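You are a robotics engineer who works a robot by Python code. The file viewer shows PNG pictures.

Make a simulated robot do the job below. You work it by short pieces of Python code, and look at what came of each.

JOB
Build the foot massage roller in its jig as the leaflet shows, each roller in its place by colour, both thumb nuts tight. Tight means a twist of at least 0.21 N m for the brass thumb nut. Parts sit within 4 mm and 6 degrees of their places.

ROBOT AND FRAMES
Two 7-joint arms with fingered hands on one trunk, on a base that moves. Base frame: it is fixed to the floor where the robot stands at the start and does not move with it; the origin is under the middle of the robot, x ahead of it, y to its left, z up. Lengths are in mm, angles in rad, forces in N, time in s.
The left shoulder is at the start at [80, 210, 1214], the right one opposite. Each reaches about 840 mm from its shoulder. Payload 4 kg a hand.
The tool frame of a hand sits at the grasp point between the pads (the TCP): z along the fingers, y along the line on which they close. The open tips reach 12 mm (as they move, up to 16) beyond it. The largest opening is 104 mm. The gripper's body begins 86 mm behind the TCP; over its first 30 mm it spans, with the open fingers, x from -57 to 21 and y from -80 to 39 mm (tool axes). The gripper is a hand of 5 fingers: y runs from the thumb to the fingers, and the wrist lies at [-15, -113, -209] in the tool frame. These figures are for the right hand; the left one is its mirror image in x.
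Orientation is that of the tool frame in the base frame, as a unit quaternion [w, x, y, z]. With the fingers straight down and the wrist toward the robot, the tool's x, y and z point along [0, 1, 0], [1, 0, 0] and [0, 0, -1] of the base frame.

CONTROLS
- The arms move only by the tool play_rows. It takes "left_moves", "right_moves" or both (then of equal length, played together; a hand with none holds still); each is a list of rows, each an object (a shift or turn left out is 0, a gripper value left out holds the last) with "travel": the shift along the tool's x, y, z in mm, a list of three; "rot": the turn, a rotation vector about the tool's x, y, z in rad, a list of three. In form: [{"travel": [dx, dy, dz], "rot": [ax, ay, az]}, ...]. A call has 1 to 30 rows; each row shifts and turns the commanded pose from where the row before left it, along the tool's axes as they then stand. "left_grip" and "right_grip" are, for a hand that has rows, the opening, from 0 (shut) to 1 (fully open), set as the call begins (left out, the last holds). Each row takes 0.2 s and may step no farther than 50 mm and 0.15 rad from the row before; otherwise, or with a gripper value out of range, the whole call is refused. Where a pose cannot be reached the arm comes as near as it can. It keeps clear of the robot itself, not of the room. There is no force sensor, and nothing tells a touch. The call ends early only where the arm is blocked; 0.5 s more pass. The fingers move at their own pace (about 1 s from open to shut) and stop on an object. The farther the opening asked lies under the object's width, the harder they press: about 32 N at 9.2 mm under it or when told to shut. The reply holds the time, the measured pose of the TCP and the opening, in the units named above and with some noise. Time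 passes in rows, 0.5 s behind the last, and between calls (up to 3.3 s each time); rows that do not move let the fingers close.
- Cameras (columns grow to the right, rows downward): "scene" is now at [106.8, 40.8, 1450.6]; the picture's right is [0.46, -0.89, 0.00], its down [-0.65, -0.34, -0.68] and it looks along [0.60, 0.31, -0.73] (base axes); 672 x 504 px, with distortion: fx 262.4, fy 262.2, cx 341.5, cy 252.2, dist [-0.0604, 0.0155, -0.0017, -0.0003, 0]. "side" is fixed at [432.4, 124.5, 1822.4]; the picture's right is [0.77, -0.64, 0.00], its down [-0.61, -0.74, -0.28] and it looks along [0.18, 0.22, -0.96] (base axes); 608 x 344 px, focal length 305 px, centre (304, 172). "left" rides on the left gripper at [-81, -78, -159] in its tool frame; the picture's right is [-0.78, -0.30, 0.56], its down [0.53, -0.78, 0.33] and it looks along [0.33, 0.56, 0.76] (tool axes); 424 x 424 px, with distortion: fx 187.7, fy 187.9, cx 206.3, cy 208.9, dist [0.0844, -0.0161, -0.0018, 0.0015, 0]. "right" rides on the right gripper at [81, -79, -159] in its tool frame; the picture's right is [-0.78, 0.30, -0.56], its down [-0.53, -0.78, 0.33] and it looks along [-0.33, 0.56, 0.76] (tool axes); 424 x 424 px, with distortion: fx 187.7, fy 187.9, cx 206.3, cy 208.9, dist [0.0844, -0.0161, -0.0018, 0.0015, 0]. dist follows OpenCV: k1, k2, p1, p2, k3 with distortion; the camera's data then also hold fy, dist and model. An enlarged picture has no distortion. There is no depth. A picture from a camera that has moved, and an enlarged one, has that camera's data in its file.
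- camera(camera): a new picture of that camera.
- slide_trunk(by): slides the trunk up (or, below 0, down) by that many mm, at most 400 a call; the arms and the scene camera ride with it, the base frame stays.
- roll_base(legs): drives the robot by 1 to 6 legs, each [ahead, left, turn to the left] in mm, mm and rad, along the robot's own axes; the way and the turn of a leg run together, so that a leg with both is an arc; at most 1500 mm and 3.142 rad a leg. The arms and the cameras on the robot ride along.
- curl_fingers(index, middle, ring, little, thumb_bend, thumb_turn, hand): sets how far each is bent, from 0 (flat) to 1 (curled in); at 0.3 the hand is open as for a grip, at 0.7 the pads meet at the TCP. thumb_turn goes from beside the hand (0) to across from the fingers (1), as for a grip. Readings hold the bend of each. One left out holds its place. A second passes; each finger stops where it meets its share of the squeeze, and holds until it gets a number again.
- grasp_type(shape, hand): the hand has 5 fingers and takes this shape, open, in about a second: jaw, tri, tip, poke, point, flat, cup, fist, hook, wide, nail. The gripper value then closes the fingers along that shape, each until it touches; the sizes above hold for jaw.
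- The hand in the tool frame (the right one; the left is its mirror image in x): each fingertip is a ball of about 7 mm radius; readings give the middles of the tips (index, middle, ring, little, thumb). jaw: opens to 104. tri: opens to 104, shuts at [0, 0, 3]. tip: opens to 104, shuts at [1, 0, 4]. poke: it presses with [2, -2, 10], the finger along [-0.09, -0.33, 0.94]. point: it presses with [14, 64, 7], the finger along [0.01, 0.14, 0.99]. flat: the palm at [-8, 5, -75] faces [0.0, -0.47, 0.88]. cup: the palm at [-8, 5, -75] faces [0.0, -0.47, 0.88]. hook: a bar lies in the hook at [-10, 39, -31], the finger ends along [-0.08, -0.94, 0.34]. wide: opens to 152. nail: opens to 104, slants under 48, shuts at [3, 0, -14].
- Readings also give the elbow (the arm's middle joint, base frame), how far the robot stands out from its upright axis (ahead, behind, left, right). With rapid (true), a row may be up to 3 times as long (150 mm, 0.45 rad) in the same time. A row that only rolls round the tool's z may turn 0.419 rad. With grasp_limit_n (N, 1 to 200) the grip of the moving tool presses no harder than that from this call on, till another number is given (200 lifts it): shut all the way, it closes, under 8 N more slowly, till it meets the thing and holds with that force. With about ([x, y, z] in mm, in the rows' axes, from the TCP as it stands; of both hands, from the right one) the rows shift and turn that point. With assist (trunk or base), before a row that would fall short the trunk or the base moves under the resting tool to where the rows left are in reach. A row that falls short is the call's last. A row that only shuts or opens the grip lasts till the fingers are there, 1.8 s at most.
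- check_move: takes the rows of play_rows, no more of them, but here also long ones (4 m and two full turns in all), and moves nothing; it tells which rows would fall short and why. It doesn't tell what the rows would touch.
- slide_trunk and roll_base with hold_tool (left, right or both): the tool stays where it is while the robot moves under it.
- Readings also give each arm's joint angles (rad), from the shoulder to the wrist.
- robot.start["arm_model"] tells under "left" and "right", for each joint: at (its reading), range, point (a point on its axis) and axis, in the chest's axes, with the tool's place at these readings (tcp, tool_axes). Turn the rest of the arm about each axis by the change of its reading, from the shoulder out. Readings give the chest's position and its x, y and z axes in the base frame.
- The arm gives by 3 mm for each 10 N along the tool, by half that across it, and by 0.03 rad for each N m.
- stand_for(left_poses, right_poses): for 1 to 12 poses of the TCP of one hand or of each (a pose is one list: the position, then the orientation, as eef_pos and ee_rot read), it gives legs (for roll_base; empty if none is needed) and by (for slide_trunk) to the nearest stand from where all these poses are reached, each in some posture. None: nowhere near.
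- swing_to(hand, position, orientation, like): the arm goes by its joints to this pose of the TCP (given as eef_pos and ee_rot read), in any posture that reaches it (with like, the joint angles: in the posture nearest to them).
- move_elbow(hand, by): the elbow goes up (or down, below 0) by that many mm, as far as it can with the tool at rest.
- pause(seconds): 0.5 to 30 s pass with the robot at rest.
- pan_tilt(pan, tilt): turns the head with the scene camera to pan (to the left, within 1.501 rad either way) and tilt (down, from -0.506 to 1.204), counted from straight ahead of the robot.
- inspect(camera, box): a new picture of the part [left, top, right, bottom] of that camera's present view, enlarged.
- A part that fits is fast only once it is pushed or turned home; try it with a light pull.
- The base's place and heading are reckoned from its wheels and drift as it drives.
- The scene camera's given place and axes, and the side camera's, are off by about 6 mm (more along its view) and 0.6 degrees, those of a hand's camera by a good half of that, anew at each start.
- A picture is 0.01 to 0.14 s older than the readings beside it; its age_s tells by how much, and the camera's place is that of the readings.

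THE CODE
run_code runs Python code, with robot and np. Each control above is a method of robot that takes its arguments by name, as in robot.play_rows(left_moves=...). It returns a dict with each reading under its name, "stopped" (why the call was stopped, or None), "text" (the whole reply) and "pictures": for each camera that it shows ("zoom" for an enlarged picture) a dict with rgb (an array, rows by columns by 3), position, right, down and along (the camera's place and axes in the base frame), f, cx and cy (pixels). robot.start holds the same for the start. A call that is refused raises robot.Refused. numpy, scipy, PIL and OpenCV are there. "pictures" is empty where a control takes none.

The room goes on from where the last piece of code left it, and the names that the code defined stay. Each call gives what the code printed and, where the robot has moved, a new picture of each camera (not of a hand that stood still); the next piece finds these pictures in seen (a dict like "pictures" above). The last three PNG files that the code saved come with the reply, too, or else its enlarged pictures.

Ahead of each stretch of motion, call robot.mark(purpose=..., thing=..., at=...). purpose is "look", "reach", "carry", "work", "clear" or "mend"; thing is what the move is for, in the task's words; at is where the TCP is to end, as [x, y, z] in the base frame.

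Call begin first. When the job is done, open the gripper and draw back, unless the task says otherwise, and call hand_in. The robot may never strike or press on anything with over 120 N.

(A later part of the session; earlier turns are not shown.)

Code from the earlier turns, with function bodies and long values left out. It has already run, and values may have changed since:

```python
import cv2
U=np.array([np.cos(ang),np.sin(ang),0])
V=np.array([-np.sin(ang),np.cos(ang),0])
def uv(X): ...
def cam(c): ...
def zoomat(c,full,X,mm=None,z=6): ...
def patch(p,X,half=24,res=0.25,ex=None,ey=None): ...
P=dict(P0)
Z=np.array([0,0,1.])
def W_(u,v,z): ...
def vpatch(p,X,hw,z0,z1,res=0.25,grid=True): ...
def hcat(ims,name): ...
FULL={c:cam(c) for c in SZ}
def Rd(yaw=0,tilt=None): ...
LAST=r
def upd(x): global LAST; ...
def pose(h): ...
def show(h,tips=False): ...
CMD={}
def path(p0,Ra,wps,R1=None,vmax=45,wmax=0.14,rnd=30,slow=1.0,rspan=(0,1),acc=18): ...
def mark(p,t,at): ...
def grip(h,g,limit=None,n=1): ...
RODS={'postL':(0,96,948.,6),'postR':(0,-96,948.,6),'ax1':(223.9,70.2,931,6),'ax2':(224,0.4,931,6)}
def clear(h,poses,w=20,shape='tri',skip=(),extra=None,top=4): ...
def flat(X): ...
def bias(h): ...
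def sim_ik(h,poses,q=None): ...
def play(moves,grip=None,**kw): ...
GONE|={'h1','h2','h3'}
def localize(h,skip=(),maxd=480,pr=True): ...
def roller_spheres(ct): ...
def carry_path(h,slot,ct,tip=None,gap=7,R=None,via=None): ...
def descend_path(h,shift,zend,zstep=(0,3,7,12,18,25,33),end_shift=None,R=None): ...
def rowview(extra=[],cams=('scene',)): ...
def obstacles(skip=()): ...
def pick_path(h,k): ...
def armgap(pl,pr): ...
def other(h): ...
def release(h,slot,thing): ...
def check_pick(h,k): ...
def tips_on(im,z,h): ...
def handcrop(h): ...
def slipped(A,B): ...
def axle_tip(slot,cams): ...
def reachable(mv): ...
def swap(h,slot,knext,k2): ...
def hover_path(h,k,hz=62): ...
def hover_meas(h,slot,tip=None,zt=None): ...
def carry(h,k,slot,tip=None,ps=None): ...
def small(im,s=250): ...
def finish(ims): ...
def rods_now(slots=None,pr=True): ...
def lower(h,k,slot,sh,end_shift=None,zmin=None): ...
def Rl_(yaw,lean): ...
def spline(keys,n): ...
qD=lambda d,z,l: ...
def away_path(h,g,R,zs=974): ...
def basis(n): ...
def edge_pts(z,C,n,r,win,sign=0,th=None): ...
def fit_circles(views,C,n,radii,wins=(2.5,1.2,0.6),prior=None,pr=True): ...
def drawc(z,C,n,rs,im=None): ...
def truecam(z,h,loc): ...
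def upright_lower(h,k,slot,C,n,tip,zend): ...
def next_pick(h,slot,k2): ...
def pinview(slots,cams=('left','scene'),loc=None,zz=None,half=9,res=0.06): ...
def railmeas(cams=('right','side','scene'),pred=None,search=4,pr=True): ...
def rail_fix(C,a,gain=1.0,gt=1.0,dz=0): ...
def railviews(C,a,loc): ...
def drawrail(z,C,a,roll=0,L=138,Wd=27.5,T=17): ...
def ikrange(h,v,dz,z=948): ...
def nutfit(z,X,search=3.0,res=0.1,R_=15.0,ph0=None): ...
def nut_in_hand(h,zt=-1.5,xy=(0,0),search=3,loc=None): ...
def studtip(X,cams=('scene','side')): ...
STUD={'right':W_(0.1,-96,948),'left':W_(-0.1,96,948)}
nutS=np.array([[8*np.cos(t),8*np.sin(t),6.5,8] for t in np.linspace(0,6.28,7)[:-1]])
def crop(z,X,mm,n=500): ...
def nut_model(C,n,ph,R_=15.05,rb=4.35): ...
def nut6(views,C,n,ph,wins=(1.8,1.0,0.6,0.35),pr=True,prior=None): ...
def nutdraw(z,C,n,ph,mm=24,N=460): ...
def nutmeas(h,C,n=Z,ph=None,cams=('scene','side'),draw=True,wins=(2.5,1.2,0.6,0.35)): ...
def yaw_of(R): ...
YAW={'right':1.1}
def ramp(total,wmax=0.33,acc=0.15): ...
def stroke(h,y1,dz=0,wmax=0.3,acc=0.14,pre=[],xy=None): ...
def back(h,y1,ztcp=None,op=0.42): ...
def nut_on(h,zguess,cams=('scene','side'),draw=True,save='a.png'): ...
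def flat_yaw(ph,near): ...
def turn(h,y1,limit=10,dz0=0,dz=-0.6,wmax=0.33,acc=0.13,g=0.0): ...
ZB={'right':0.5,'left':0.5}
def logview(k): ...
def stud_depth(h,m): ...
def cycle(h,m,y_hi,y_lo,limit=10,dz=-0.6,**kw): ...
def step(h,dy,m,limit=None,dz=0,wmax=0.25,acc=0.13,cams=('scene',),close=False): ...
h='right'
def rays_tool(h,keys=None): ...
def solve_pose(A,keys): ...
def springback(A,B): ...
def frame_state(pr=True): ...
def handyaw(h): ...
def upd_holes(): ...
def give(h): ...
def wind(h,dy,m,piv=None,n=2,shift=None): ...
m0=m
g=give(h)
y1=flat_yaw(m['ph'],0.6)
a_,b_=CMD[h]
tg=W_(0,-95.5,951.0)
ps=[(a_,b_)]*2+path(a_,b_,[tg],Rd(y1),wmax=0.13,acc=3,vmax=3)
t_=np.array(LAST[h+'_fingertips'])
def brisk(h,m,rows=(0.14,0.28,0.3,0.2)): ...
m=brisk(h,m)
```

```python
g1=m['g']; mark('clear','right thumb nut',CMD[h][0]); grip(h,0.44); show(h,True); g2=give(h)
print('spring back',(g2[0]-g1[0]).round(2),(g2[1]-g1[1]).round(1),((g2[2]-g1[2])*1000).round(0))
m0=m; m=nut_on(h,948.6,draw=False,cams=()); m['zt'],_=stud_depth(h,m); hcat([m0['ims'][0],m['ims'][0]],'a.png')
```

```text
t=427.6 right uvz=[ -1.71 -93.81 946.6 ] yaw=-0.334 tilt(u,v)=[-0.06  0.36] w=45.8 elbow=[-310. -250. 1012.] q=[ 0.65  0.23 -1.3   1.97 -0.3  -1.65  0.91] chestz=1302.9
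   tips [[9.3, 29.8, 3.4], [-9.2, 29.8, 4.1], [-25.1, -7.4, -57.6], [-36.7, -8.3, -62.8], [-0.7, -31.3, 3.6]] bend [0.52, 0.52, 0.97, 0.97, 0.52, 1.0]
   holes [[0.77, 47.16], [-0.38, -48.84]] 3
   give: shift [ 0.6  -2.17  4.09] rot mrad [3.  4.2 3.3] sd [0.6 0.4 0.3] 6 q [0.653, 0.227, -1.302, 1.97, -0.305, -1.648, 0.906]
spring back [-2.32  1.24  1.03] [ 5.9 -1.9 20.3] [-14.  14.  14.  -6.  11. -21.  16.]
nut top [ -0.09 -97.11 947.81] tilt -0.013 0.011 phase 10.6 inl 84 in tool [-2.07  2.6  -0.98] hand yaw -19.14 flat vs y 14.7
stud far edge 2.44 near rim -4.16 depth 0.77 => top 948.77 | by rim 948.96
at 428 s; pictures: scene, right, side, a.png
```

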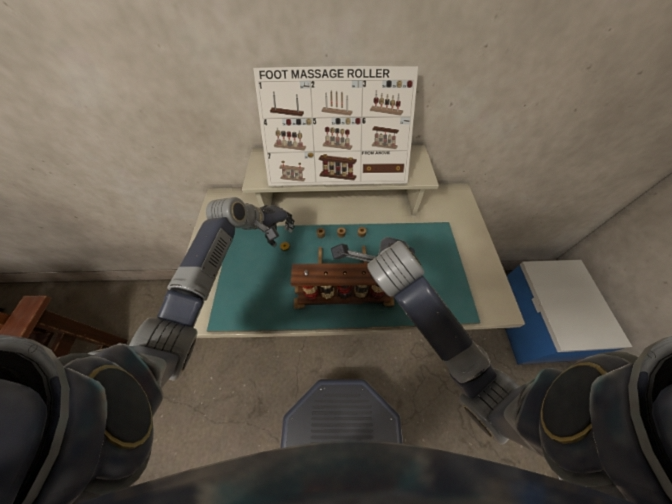

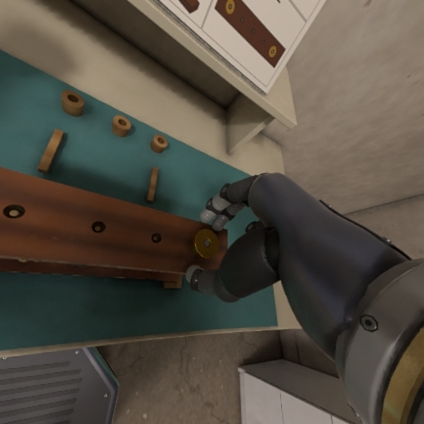

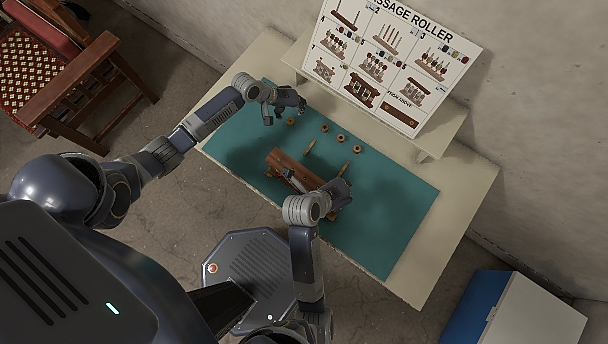

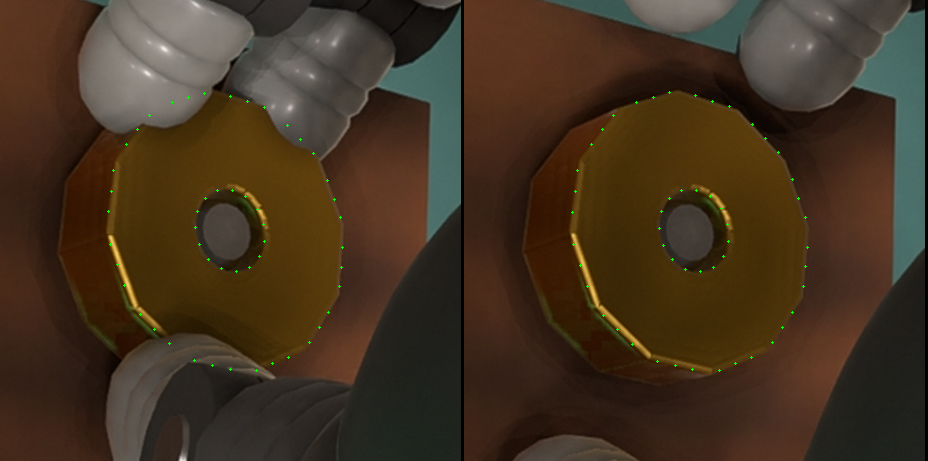

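```python
PHR=(np.degrees(m['ph']),(uv(P['r2'])[0]-uv(P['r4'])[0])/96)
c0,Rc0=CMD['right']; RESTR=W_(30,-290,995)
ps=path(c0,Rc0,[c0+48*Z,RESTR],Rd(0.1),rspan=(0.15,1),vmax=42,acc=14,slow=1.2,rnd=25)
RODS['nutRon']=(0,-96.5,949,15.5)
cl=clear('right',ps,46,skip=('table','postR'),top=3); print(len(ps),cl); assert cl[0][1][0]>1 and reachable({'right':ps})
mark('clear','right thumb nut',RESTR); play({'right':ps}); show('right')
h='left'; upd_holes(); ll=localize('left'); zl=truecam(zoomat('left',FULL['left'],P['nutL'],mm=24),'left',ll); f2=nutfit(zl,P['nutL']); print(uv(f2['W']),f2['ph'],uv(ll[0]),uv(CMD[h][0]))
yL=flat_yaw(np.radians(f2['ph']),-0.35); gL=flat(f2['W'])+805.8*Z-Rd(yL)@np.array([0,0.5,0])
ps=path(*CMD[h],[gL],Rd(yL),vmax=18,acc=9,slow=1.8,rspan=(0,0.85)); cl=clear(h,ps,54,skip=('table','nutL'),top=3); print(len(ps),yL,cl); assert cl[0][1][0]>3 and reachable({h:ps})
mark('reach','left thumb nut',gL); play({h:ps},{h:0.43}); YAW[h]=yL; show(h,True)
pt,Rt=localize(h); print(Rt.T@(P['nutL']-pt))
f=nut_in_hand(h,(Rt.T@(P['nutL']-pt))[2]); hcat([f['vis'],f['z']['rgb']],'a.png')
```

```text
8 [('nutRon', (12.1, 0, [0.0, -30.0, 3.0])), ('toprail', (19.8, 0, [0.0, -30.0, 3.0])), ('st_postR', (40.3, 0, [0.0, -30.0, 3.0]))]
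t=429.9 right uvz=[  30.61 -290.12  990.6 ] yaw=0.095 tilt(u,v)=[0.03 0.32] w=45.8 elbow=[-331. -313. 1026.] q=[ 1.26  0.44 -1.04  1.94  0.54 -1.49 -0.12] chestz=1304.1
   holes [[0.84, 47.15], [-0.5, -48.85]] 3
loc left ['nutL', 'HB1', 'HB2', 'HB3'] shift [-0.5   1.22 -0.3 ] rot [ 0.02  0.02 -0.06] sd [0.31 0.22 0.47] cost 1.5
[174.15 188.33 805.93] 27.18077999998764 [172.71 187.88 860.4 ] [174.15 188.34 860.  ]
5 -0.3110040591374396 [('toprail', (27.1, 4, [-86.0, -87.0, -170.0])), ('postL', (45.9, 4, [-86.0, -87.0, -170.0])), ('st_postL', (53.3, 4, [-86.0, -87.0, -170.0]))]
t=431.2 left uvz=[173.77 190.34 806.4 ] yaw=-0.313 tilt(u,v)=[ 0.16 -0.05] w=44.9 elbow=[-224.  307. 1038.] q=[ 0.56  0.51 -0.84  1.08  0.47 -0.8  -0.16] chestz=1304.1
   tips [[-8.5, 29.9, 4.6], [8.4, 29.5, 3.0], [24.6, -6.9, -56.0], [35.4, -8.0, -61.7], [0.1, -29.9, 2.4]] bend [0.53, 0.53, 0.95, 0.96, 0.53, 1.0]
loc left ['nutL', 'HB1', 'HB2'] shift [-0.48  0.84  0.21] rot [-0.   -0.01  0.02] sd [0.29 0.19 0.38] cost 0.8
[-2.43  1.69  0.68]
nut in tool [-2.48  2.07  0.69] by size [-0.41  4.12  4.78] phase 27.2 flat vs tool y 0.1 inl 0.54
at 431 s; pictures: scene, right, left, side, a.png
```

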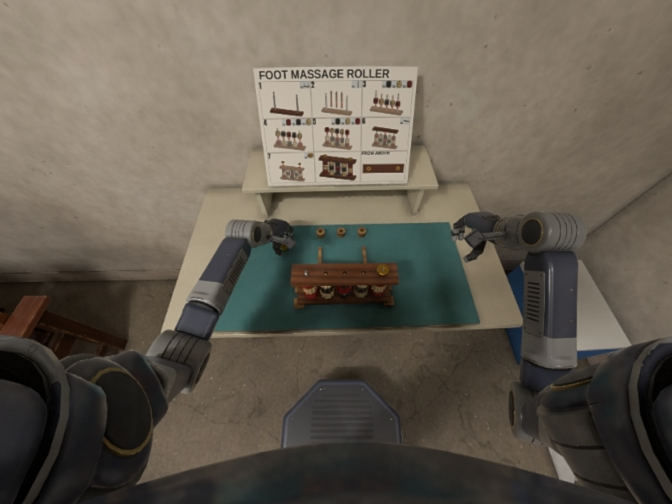

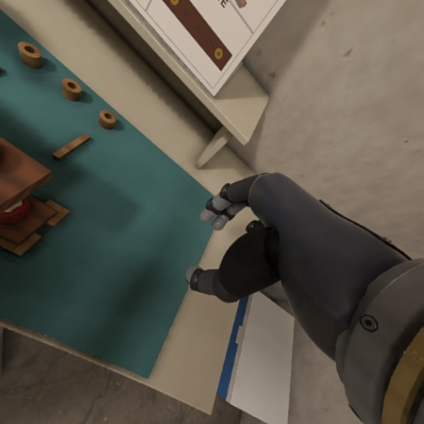

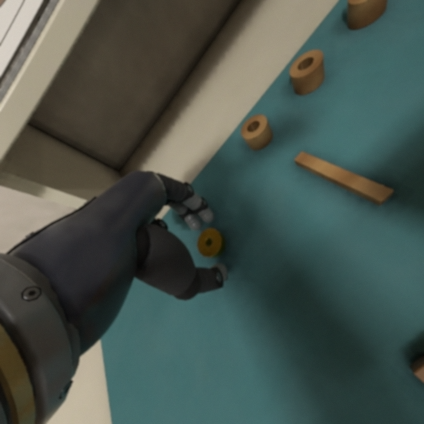

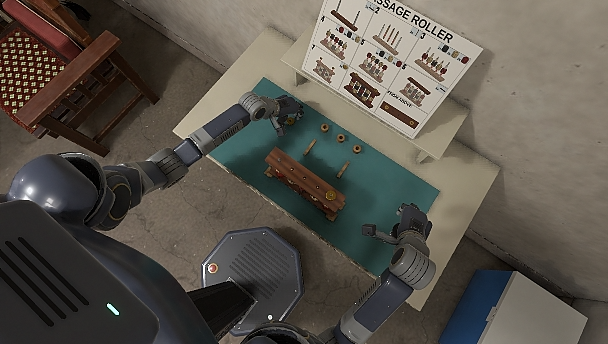

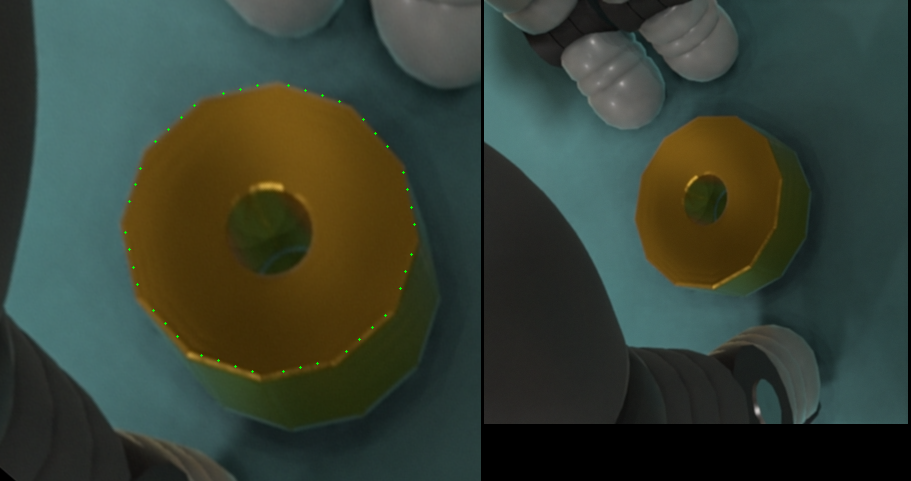

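```python
def stud_find(X):
    out=[];vis=[]
    for c in('scene','side'):
        FULL[c]=cam(c); z=zoomat(c,FULL[c],X,mm=14); im=patch(z,X,7,0.05).copy(); cv2.circle(im,(140,140),60,(0,255,0),1); vis.append(im)
    return vis
X=W_(0.8,95.3,948); v_=stud_find(X)
FULL['scene']=cam('scene'); z=zoomat('scene',FULL['scene'],W_(0,0,880),mm=110)
hcat(v_+[z['rgb']],'a.png')
```

```text
at 431 s; pictures: a.png
```

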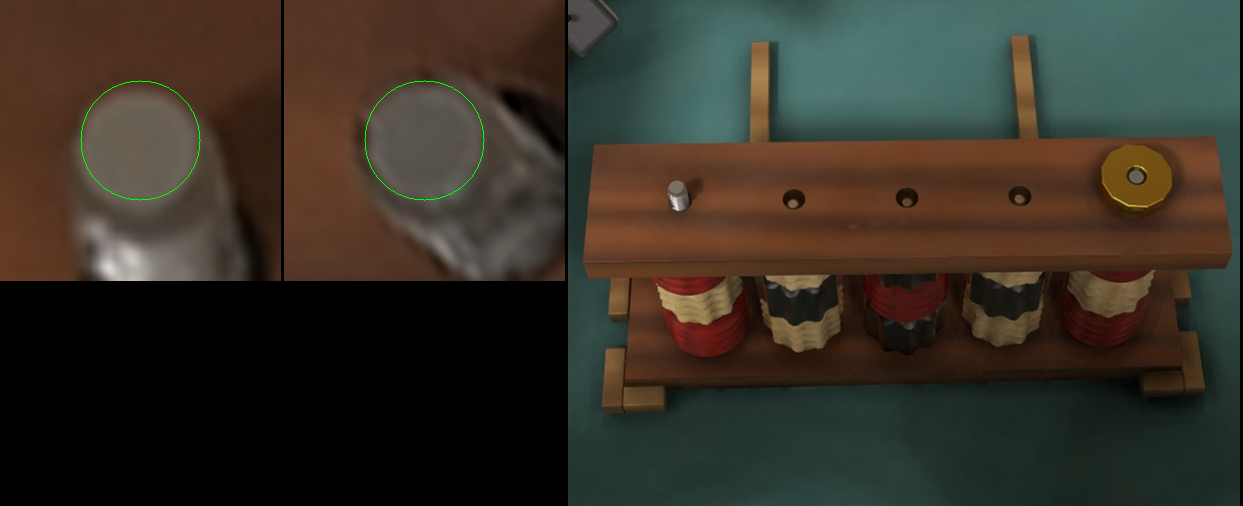

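```python
STUD['left']=W_(0.6,95.25,948)
a_,b_=CMD[h]; d=b_@np.array([-1.4,0.7,2.2]); sv=CMD[h]; CMD[h]=(a_+d,b_); c0=a_+d
R1=Rd(0.8); tg=STUD[h]+(5+14)*Z
ps=path(c0,b_,[c0+80*Z,W_(70,135,985),np.r_[tg[:2],985],tg],R1,rspan=(0.25,0.92),vmax=40,acc=10,slow=1.4,rnd=35,wmax=0.148)
cl=clear(h,ps,30,skip=('table','nutL'),extra=nutS,top=4); print(len(ps),cl,armgap(ps,[CMD['right']])); ok=reachable({h:ps})
for (q,ok_,el),(p_,R_) in list(zip(sim_ik(h,ps),ps))[::3]: print(ok_,q.round(2),el.round(),uv(p_).round())
CMD[h]=sv; assert ok and cl[0][1][0]>3
play({h:[(a_+d*0.5,b_),(a_+d,b_)]}); grip(h,0,6); show(h,True); GONE.add('nutL')
assert 18<LAST['left_grip_width']<32
mark('carry','left thumb nut',STUD[h]+7*Z); play({h:ps}); YAW[h]=0.8; show(h,True)
C,n,ph,loc=nutmeas(h,pose(h)[0])
```

```text
16 [('postL', (4.5, 15, [8.0, 0.0, 6.0])), ('toprail', (18.0, 15, [8.0, 0.0, 6.0])), ('a1', (36.3, 15, [-0.0, -22.0, 3.0])), ('st_postL', (37.5, 15, [8.0, 0.0, 6.0]))] 143
True [ 0.55  0.52 -0.84  1.08  0.47 -0.81 -0.15] [-222.  303. 1037.] [174. 187. 810.]
True [ 0.58  0.54 -0.83  1.26  0.45 -0.99 -0.1 ] [-220.  310. 1040.] [172. 186. 868.]
True [ 0.53  0.43 -0.83  1.6   0.07 -1.29  0.41] [-241.  289. 1026.] [129. 164. 928.]
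True [ 0.32  0.43 -0.84  1.8  -0.22 -1.72  0.92] [-229.  269. 1026.] [ 75. 137. 976.]
True [-0.35  0.34 -0.3   1.81 -0.6  -1.98  1.16] [-254.  198. 1015.] [ 17. 104. 984.]
True [-0.46  0.28 -0.23  1.81 -0.63 -1.96  1.22] [-273.  196. 1011.] [  1.  95. 967.]
t=433.3 left uvz=[172.61 187.54 804.3 ] yaw=-0.313 tilt(u,v)=[ 0.16 -0.05] w=23.2 elbow=[-226.  300. 1036.] q=[ 0.55  0.51 -0.84  1.07  0.47 -0.8  -0.16] chestz=1304.1
   tips [[-8.8, 16.9, 3.7], [8.9, 19.1, 3.9], [24.6, -6.9, -56.5], [35.8, -8.3, -62.8], [-0.1, -19.7, 3.6]] bend [0.62, 0.61, 0.96, 0.97, 0.61, 1.0]
t=437.0 left uvz=[  1.62  95.75 966.8 ] yaw=0.800 tilt(u,v)=[0.06 0.1 ] w=22.0 elbow=[-266.  208. 1009.] q=[-0.33  0.29 -0.39  1.81 -0.59 -1.99  1.26] chestz=1303.4
   tips [[-9.4, 15.5, 4.0], [8.9, 17.8, 3.4], [25.1, -4.7, -65.2], [37.2, -6.3, -71.4], [-0.1, -19.7, 3.6]] bend [0.63, 0.62, 1.0, 1.0, 0.61, 1.0]
nut top [ -0.5   98.79 965.84] tilt 0.015 -0.026 phase 26.4 inl 62 bottom [ -0.72  99.18 950.84] in tool [ 3.31 -0.    0.78] hand yaw 45.89 flat vs y -4.5
at 437 s; pictures: scene, left, side, a.png
```

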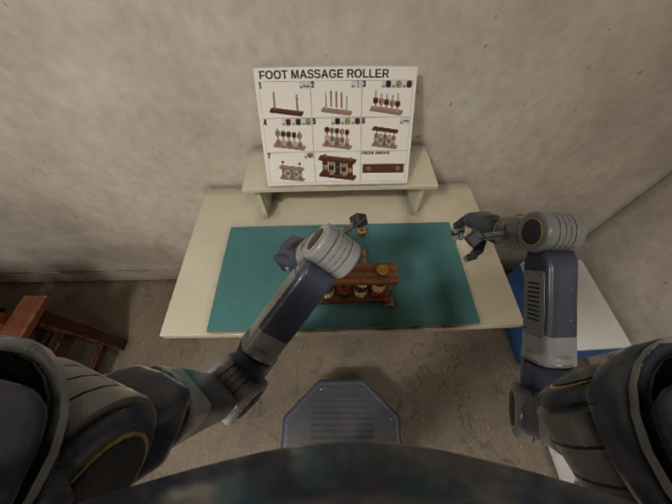

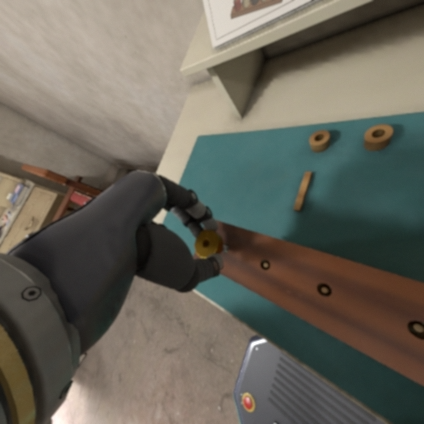

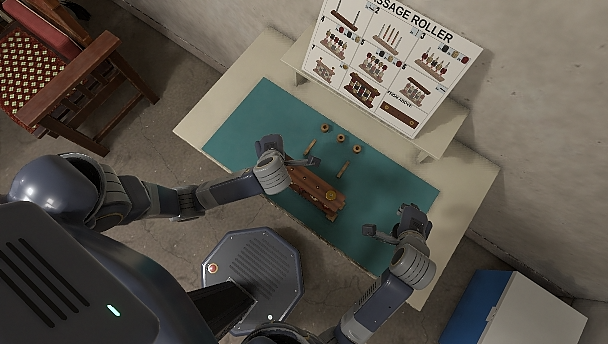

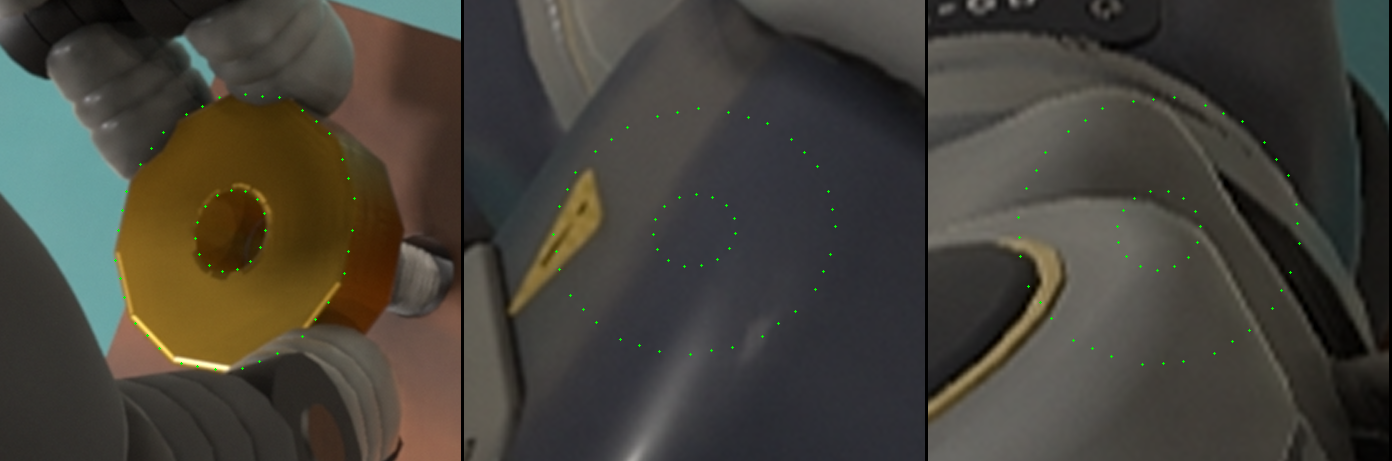

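```python
a_,b_=CMD[h]; d=0.9*U-2.8*V-0.8*Z
mark('work','left thumb nut onto its post',a_+d-12*Z); play({h:[(a_+d*0.4,b_),(a_+d*0.8,b_),(a_+d,b_)]}); show(h,True)
C,n,ph,loc=nutmeas(h,C+d,cams=())
print(localize(h))
z=truecam(zoomat(h,FULL[h],STUD[h]-5*Z,mm=24),h,loc)
im=nutdraw(z,C,n,ph,mm=26,N=600); hcat([im,vpatch(z,STUD[h],24,925,975,res=0.085)[0]],'a.png')
```

```text
t=437.9 left uvz=[  2.73  93.29 966.3 ] yaw=0.800 tilt(u,v)=[0.06 0.1 ] w=22.0 elbow=[-264.  205. 1010.] q=[-0.34  0.31 -0.39  1.8  -0.59 -1.99  1.27] chestz=1303.4
   tips [[-9.4, 15.5, 4.0], [8.9, 17.8, 3.4], [25.1, -4.7, -65.2], [37.2, -6.3, -71.4], [-0.1, -19.7, 3.6]] bend [0.63, 0.62, 1.0, 1.0, 0.61, 1.0]
nut top [  0.49  94.45 966.23] tilt 0.018 0.0 phase 26.3 inl 61 bottom [  0.22  94.44 951.23] in tool [ 3.62 -2.39  1.14] hand yaw 45.85 flat vs y -4.5
loc left ['r2', 'r3', 'r4', 'HB1', 'HB2'] shift [2.02 0.36 1.07] rot [ 0.02 -0.06 -0.  ] sd [0.17 0.15 0.47] cost 3.8
(array([567.67, 393.66, 967.37]), array([[-0.87,  0.49,  0.  ],
       [ 0.49,  0.87,  0.  ],
       [-0.  ,  0.  , -1.  ]]))
at 438 s; pictures: scene, left, side, a.png
```

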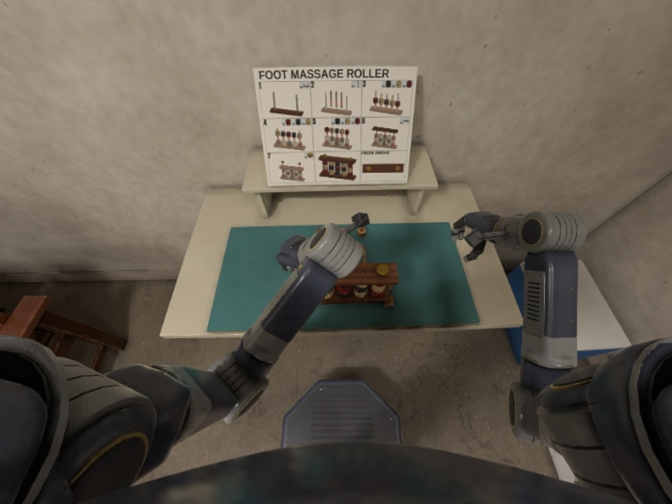

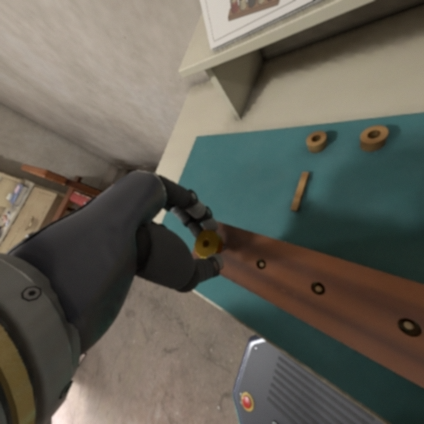

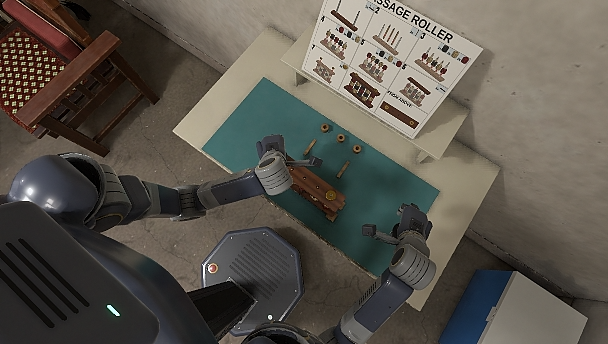

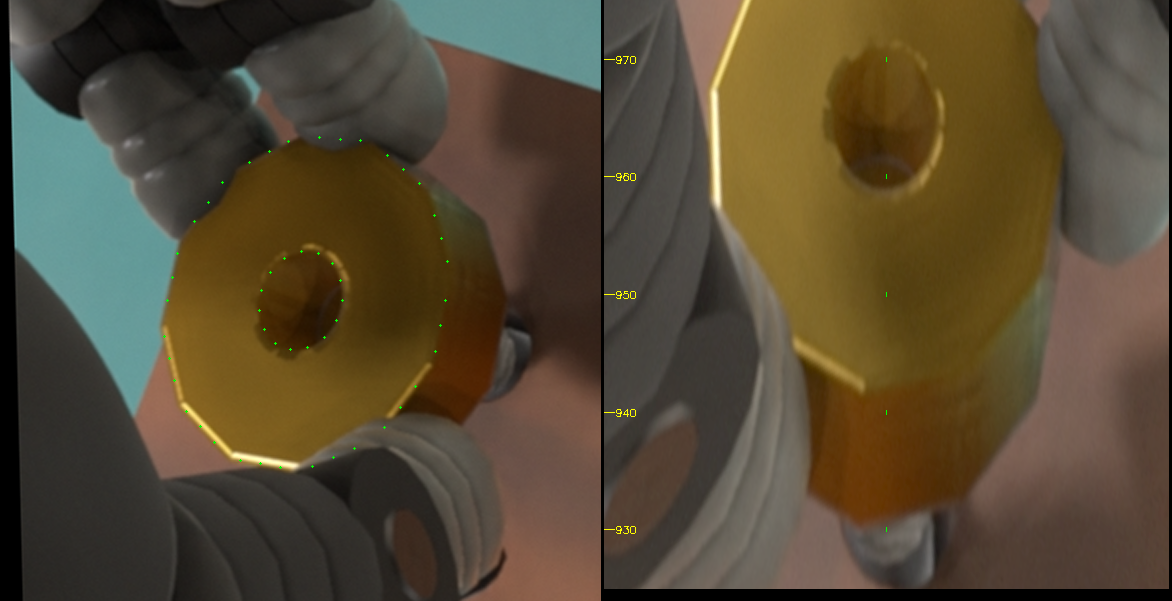

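```python
a_,b_=CMD[h]; d=0.1*U+0.5*V
play({h:[(a_+d*0.6-0.7*Z,b_),(a_+d-2*Z,b_),(a_+d-4*Z,b_),(a_+d-6*Z,b_),(a_+d-7.5*Z,b_)]}); show(h,True); print(bias(h))
C,n,ph,loc=nutmeas(h,STUD[h]+11*Z,cams=())
z=truecam(zoomat(h,FULL[h],STUD[h]+5*Z,mm=24),h,loc); hcat([nutdraw(z,C,n,ph,mm=26,N=600)],'a.png')
```

```text
t=439.2 left uvz=[  1.72  92.62 960.5 ] yaw=0.800 tilt(u,v)=[0.16 0.04] w=22.1 elbow=[-265.  207. 1010.] q=[-0.34  0.29 -0.39  1.79 -0.59 -1.97  1.28] chestz=1303.4
   tips [[-9.4, 15.5, 4.0], [8.9, 17.8, 3.4], [25.1, -4.7, -65.2], [37.2, -6.3, -71.4], [-0.1, -19.7, 3.6]] bend [0.63, 0.62, 1.0, 1.0, 0.61, 1.0]
[-0.2   0.29 -1.8 ]
nut top [  0.79  94.25 961.28] tilt 0.041 -0.029 phase 26.3 inl 59 bottom [  0.18  94.69 946.3 ] in tool [ 0.75 -0.86 -0.08] hand yaw 45.79 flat vs y -4.4
at 439 s; pictures: scene, left, side, a.png
```

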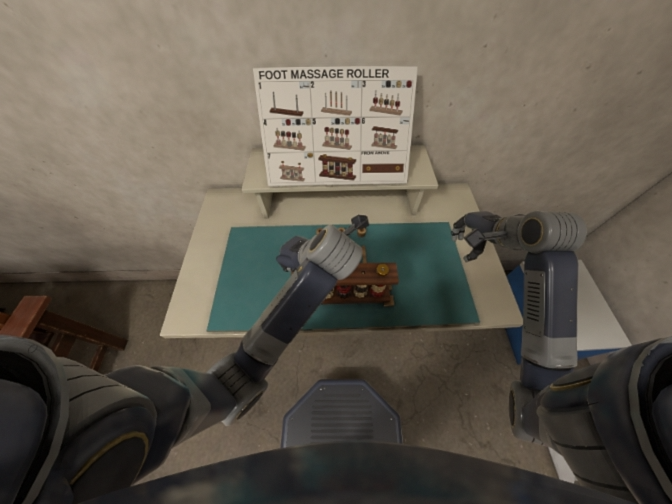

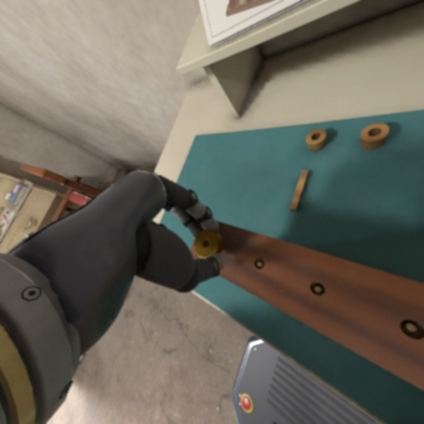

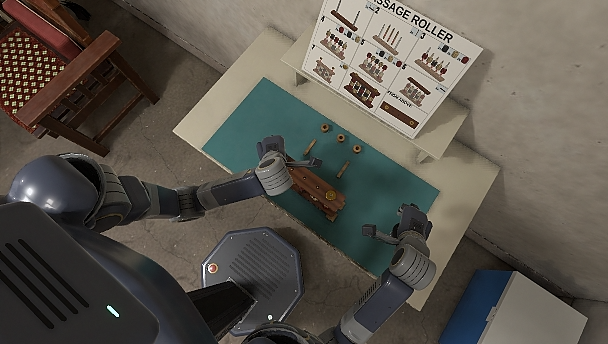

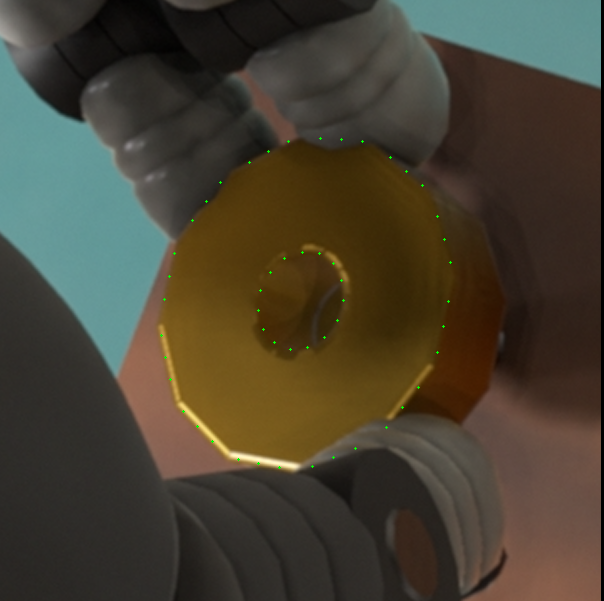

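```python
a_,b_=CMD[h]; d=0.4*V
play({h:[(a_+d-1.5*Z,b_),(a_+d-3.2*Z,b_),(a_+d-5*Z,b_)]}); show(h,True); print(bias(h))
C,n,ph,loc=nutmeas(h,STUD[h]+8*Z,cams=())
z=truecam(zoomat(h,FULL[h],STUD[h]+5*Z,mm=24),h,loc); hcat([nutdraw(z,C,n,ph,mm=26,N=600)],'a.png')
```

```text
t=440.0 left uvz=[  1.22  93.07 954.4 ] yaw=0.800 tilt(u,v)=[0.06 0.1 ] w=21.8 elbow=[-273.  207. 1008.] q=[-0.33  0.28 -0.39  1.78 -0.59 -1.95  1.29] chestz=1303.4
   tips [[-9.4, 15.5, 4.0], [8.9, 18.4, 4.1], [25.1, -4.7, -65.2], [37.2, -6.3, -71.4], [-0.6, -19.3, 3.5]] bend [0.63, 0.62, 1.0, 1.0, 0.61, 1.0]
[ 0.29  0.37 -0.7 ]
nut top [  0.64  95.17 954.62] tilt 0.006 -0.012 phase 25.6 inl 60 bottom [  0.55  95.34 939.62] in tool [ 1.36  1.4  -0.49] hand yaw 45.89 flat vs y -5.3
at 444 s; pictures: scene, left, side, a.png
```

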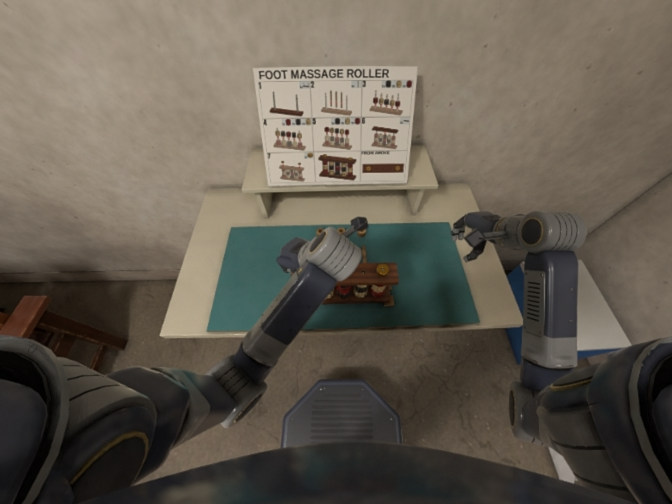

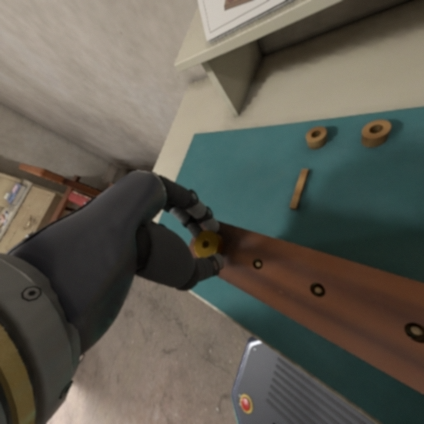

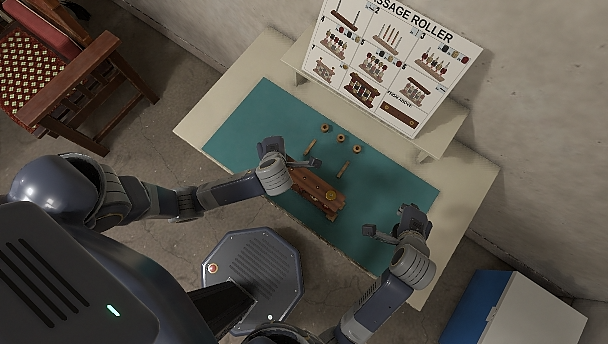

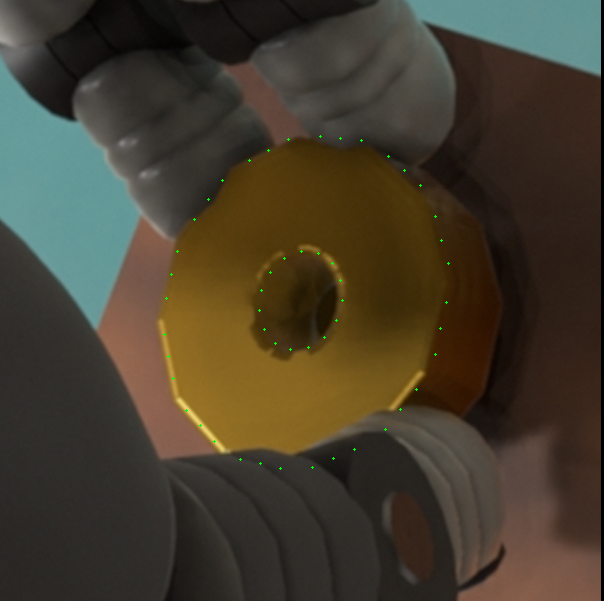

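```python
a_,b_=CMD[h]; pre=[(a_-1.3*Z,b_),(a_-2.4*Z,b_)]
ps=stroke(h,-2.5,dz=-0.7,wmax=0.3,acc=0.11,pre=pre,xy=STUD[h])
cl=clear(h,ps,24,skip=('table','postL'),top=3); print(len(ps),cl,armgap(ps,[CMD['right']])); assert cl[0][1][0]>2 and reachable({h:ps})
for (q,ok_,el) in sim_ik(h,ps)[::4]: print(ok_,q.round(2),el.round())
mark('work','left thumb nut',ps[-1][0])
try:
    play({h:ps},grasp_limit_n=9); YAW[h]=-2.5
except robot.Refused as e: print('refused',e)
show(h,True); print(bias(h)); upd_holes()
m=nut_on(h,952.5); m['zt'],_=stud_depth(h,m)
```

```text
15 [('toprail', (5.6, 13, [-0.0, -19.0, 3.0])), ('a1', (19.1, 8, [-9.0, 19.0, 3.0])), ('st_postL', (25.1, 13, [-0.0, -19.0, 3.0]))] 141
True [-0.32  0.27 -0.39  1.78 -0.58 -1.94  1.29] [-271.  207. 1010.]
True [-0.16  0.08 -0.37  1.98 -0.39 -1.55  0.65] [-328.  228. 1003.]
True [ 0.11  0.17 -0.17  1.88  0.52 -1.6  -0.76] [-304.  227. 1005.]
True [ 0.38  0.64 -0.7   1.38  1.1  -1.95 -1.57] [-181.  291. 1054.]
t=450.5 left uvz=[  1.33  97.38 952.2 ] yaw=-2.498 tilt(u,v)=[ 0.03 -0.57] w=19.8 elbow=[-152.  299. 1073.] q=[ 0.33  0.75 -0.8   1.27  1.18 -2.02 -1.79] chestz=1304.2
   tips [[-8.6, 14.7, 5.4], [8.3, 17.3, 4.3], [25.1, -4.7, -65.2], [37.2, -6.3, -71.4], [-0.6, -19.3, 3.5]] bend [0.64, 0.62, 1.0, 1.0, 0.62, 1.0]
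[-0.16 -2.25 -1.6 ]
   holes [[1.34, 47.08], [-0.1, -48.92]] 3
nut top [  1.32  94.86 952.82] tilt 0.023 -0.006 phase 15.9 inl 64 in tool [ 2.36  1.94 -0.71] hand yaw -143.09 flat vs y -6.0
stud far edge -0.72 near rim -4.12 depth 5.0 => top 953.0 | by rim 953.24
at 452 s; pictures: scene, left, side, a.png
```

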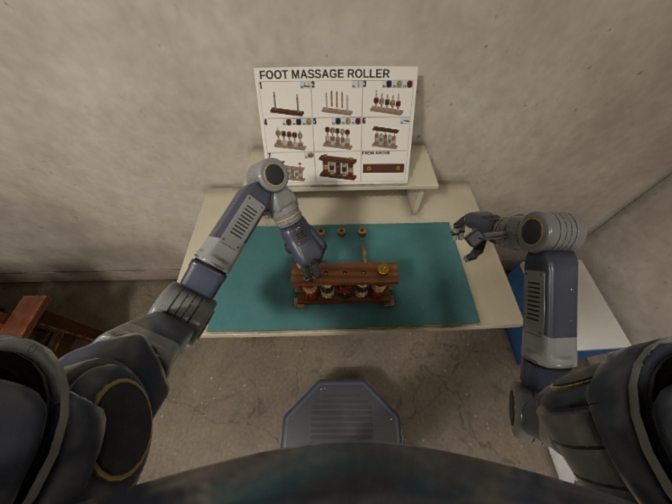

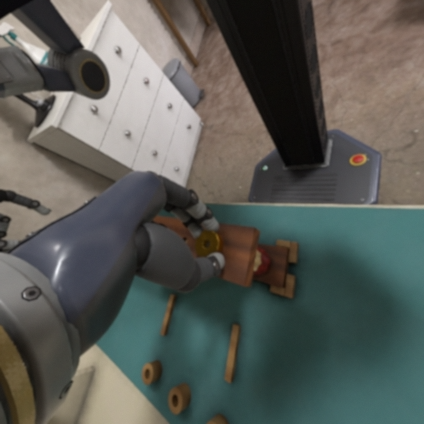

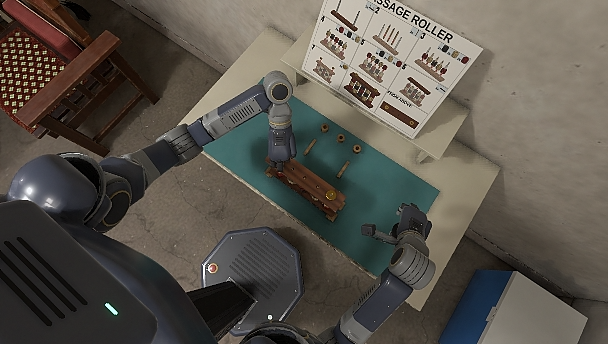

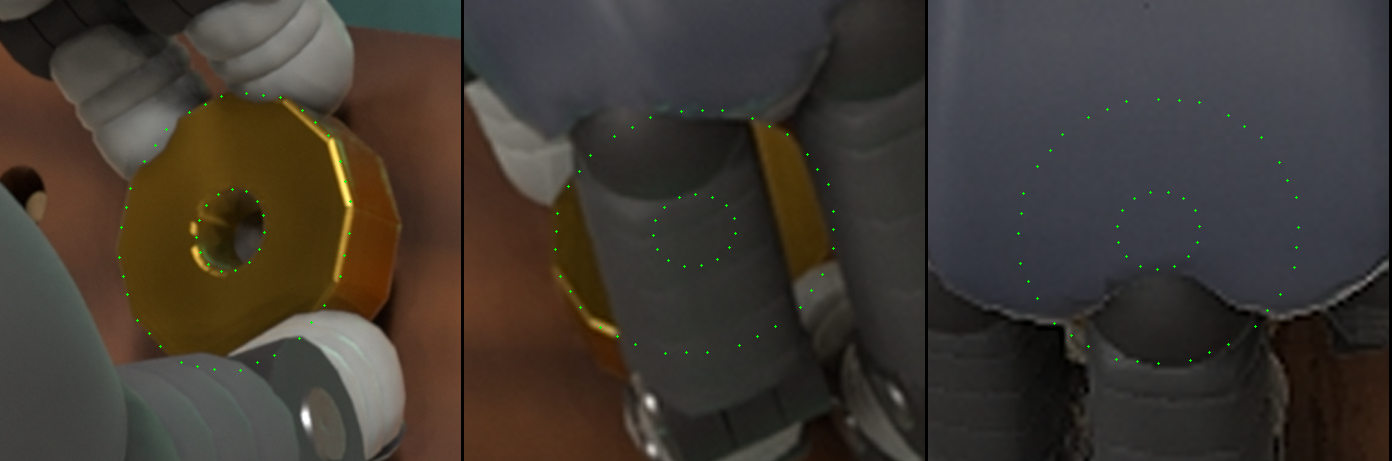

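```python
ZB['left']=-0.4; m['zt']=953.0
for i in range(3):
    z0=m['zt']; m=cycle(h,m,0.62,-2.4,limit=9)
    assert -0.2<z0-m['zt']<1.3 and abs(m['C'][2]-m['zt'])<2.5
logview(3)
```

```text
t=455.8 left uvz=[ -0.15  95.7  951.6 ] yaw=0.541 tilt(u,v)=[0.16 0.02] w=42.5 elbow=[-271.  251. 1012.] q=[ 0.21  0.26 -0.96  1.89 -0.43 -1.84  1.16] chestz=1304.4
nut top [  1.37  96.44 951.16] tilt 0.014 0.005 phase 17.7 inl 79 in tool [-1.01  1.57  0.45] hand yaw 31.1 flat vs y 1.6
stud far edge -1.16 near rim -4.24 depth 5.72 => top 953.72 | by rim 953.8
t=460.1 left uvz=[  0.94  93.97 950.9 ] yaw=-2.407 tilt(u,v)=[-0.1   0.06] w=21.9 elbow=[-147.  333. 1095.] q=[ 0.47  0.84 -1.06  1.3   1.37 -1.86 -1.67] chestz=1303.8
   tips [[-7.9, 16.9, 4.5], [8.2, 17.0, 3.2], [25.2, -3.8, -64.6], [37.1, -5.8, -72.2], [-0.1, -20.2, 3.0]] bend [0.62, 0.63, 1.0, 1.0, 0.61, 1.0]
bias [-0.66  1.15 -0.1 ]
nut top [  0.97  95.24 953.66] tilt 0.016 -0.018 phase 3.8 inl 54 in tool [-1.42 -0.01 -3.19] hand yaw -138.0 flat vs y 6.8
stud far edge -0.16 near rim -4.28 depth 4.4 => top 952.4 | by rim 952.43
t=466.2 left uvz=[  0.69  94.97 950.3 ] yaw=0.848 tilt(u,v)=[-0.1   0.05] w=43.2 elbow=[-251.  228. 1016.] q=[-0.1   0.32 -0.68  1.77 -0.49 -2.01  1.41] chestz=1304.8
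nut top [  1.18  96.09 951.08] tilt 0.0 0.009 phase 2.8 inl 87 in tool [ 0.33  0.39 -1.01] hand yaw 48.64 flat vs y -0.8
stud far edge -0.84 near rim -3.76 depth 5.24 => top 953.24 | by rim 953.98
t=470.3 left uvz=[  0.75  95.98 950.9 ] yaw=-2.399 tilt(u,v)=[-0.16 -0.04] w=21.5 elbow=[-159.  300. 1073.] q=[ 0.37  0.73 -0.82  1.3   1.19 -1.98 -1.71] chestz=1304.9
   tips [[-8.4, 18.0, 4.5], [9.3, 16.9, 3.1], [26.0, -4.6, -66.4], [36.8, -5.8, -69.9], [0.6, -19.4, 3.4]] bend [0.61, 0.62, 1.0, 1.0, 0.62, 1.0]
bias [ 0.04 -0.75 -0.7 ]
nut top [  0.85  94.17 950.41] tilt 0.006 0.013 phase 2.2 inl 57 in tool [ 0.64  1.79 -0.24] hand yaw -137.51 flat vs y 4.7
stud far edge -0.12 near rim -4.44 depth 4.3 => top 952.3 | by rim 952.1
t=478.0 left uvz=[ -0.46  94.54 949.4 ] yaw=0.823 tilt(u,v)=[0.01 0.26] w=44.2 elbow=[-245.  236. 1017.] q=[-0.01  0.34 -0.8   1.77 -0.45 -2.01  1.43] chestz=1304.5
nut top [  1.12  95.16 951.25] tilt 0.024 0.026 phase 3.7 inl 72 in tool [ 0.02  0.52 -2.02] hand yaw 47.1 flat vs y 1.6
stud far edge 0.04 near rim -3.68 depth 4.03 => top 952.03 | by rim 952.87
t=482.4 left uvz=[  0.98  95.3  949.2 ] yaw=-2.397 tilt(u,v)=[-0.22 -0.14] w=23.1 elbow=[-150.  320. 1084.] q=[ 0.44  0.79 -0.97  1.3   1.3  -1.9  -1.68] chestz=1302.7
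   tips [[-8.8, 16.3, 3.6], [9.4, 17.0, 3.8], [24.4, -5.1, -65.0], [37.1, -5.6, -71.6], [-1.4, -21.3, 3.7]] bend [0.62, 0.63, 1.0, 1.0, 0.6, 1.0]
bias [-0.36 -0.15  0.9 ]
nut top [  1.07  95.11 950.96] tilt 0.002 0.003 phase 3.1 inl 54 in tool [ 0.18  0.72 -2.22] hand yaw -137.39 flat vs y 5.4
stud far edge -0.08 near rim -4.96 depth 4.24 => top 952.24 | by rim 951.33
at 485 s; pictures: scene, left, side, a.png
```

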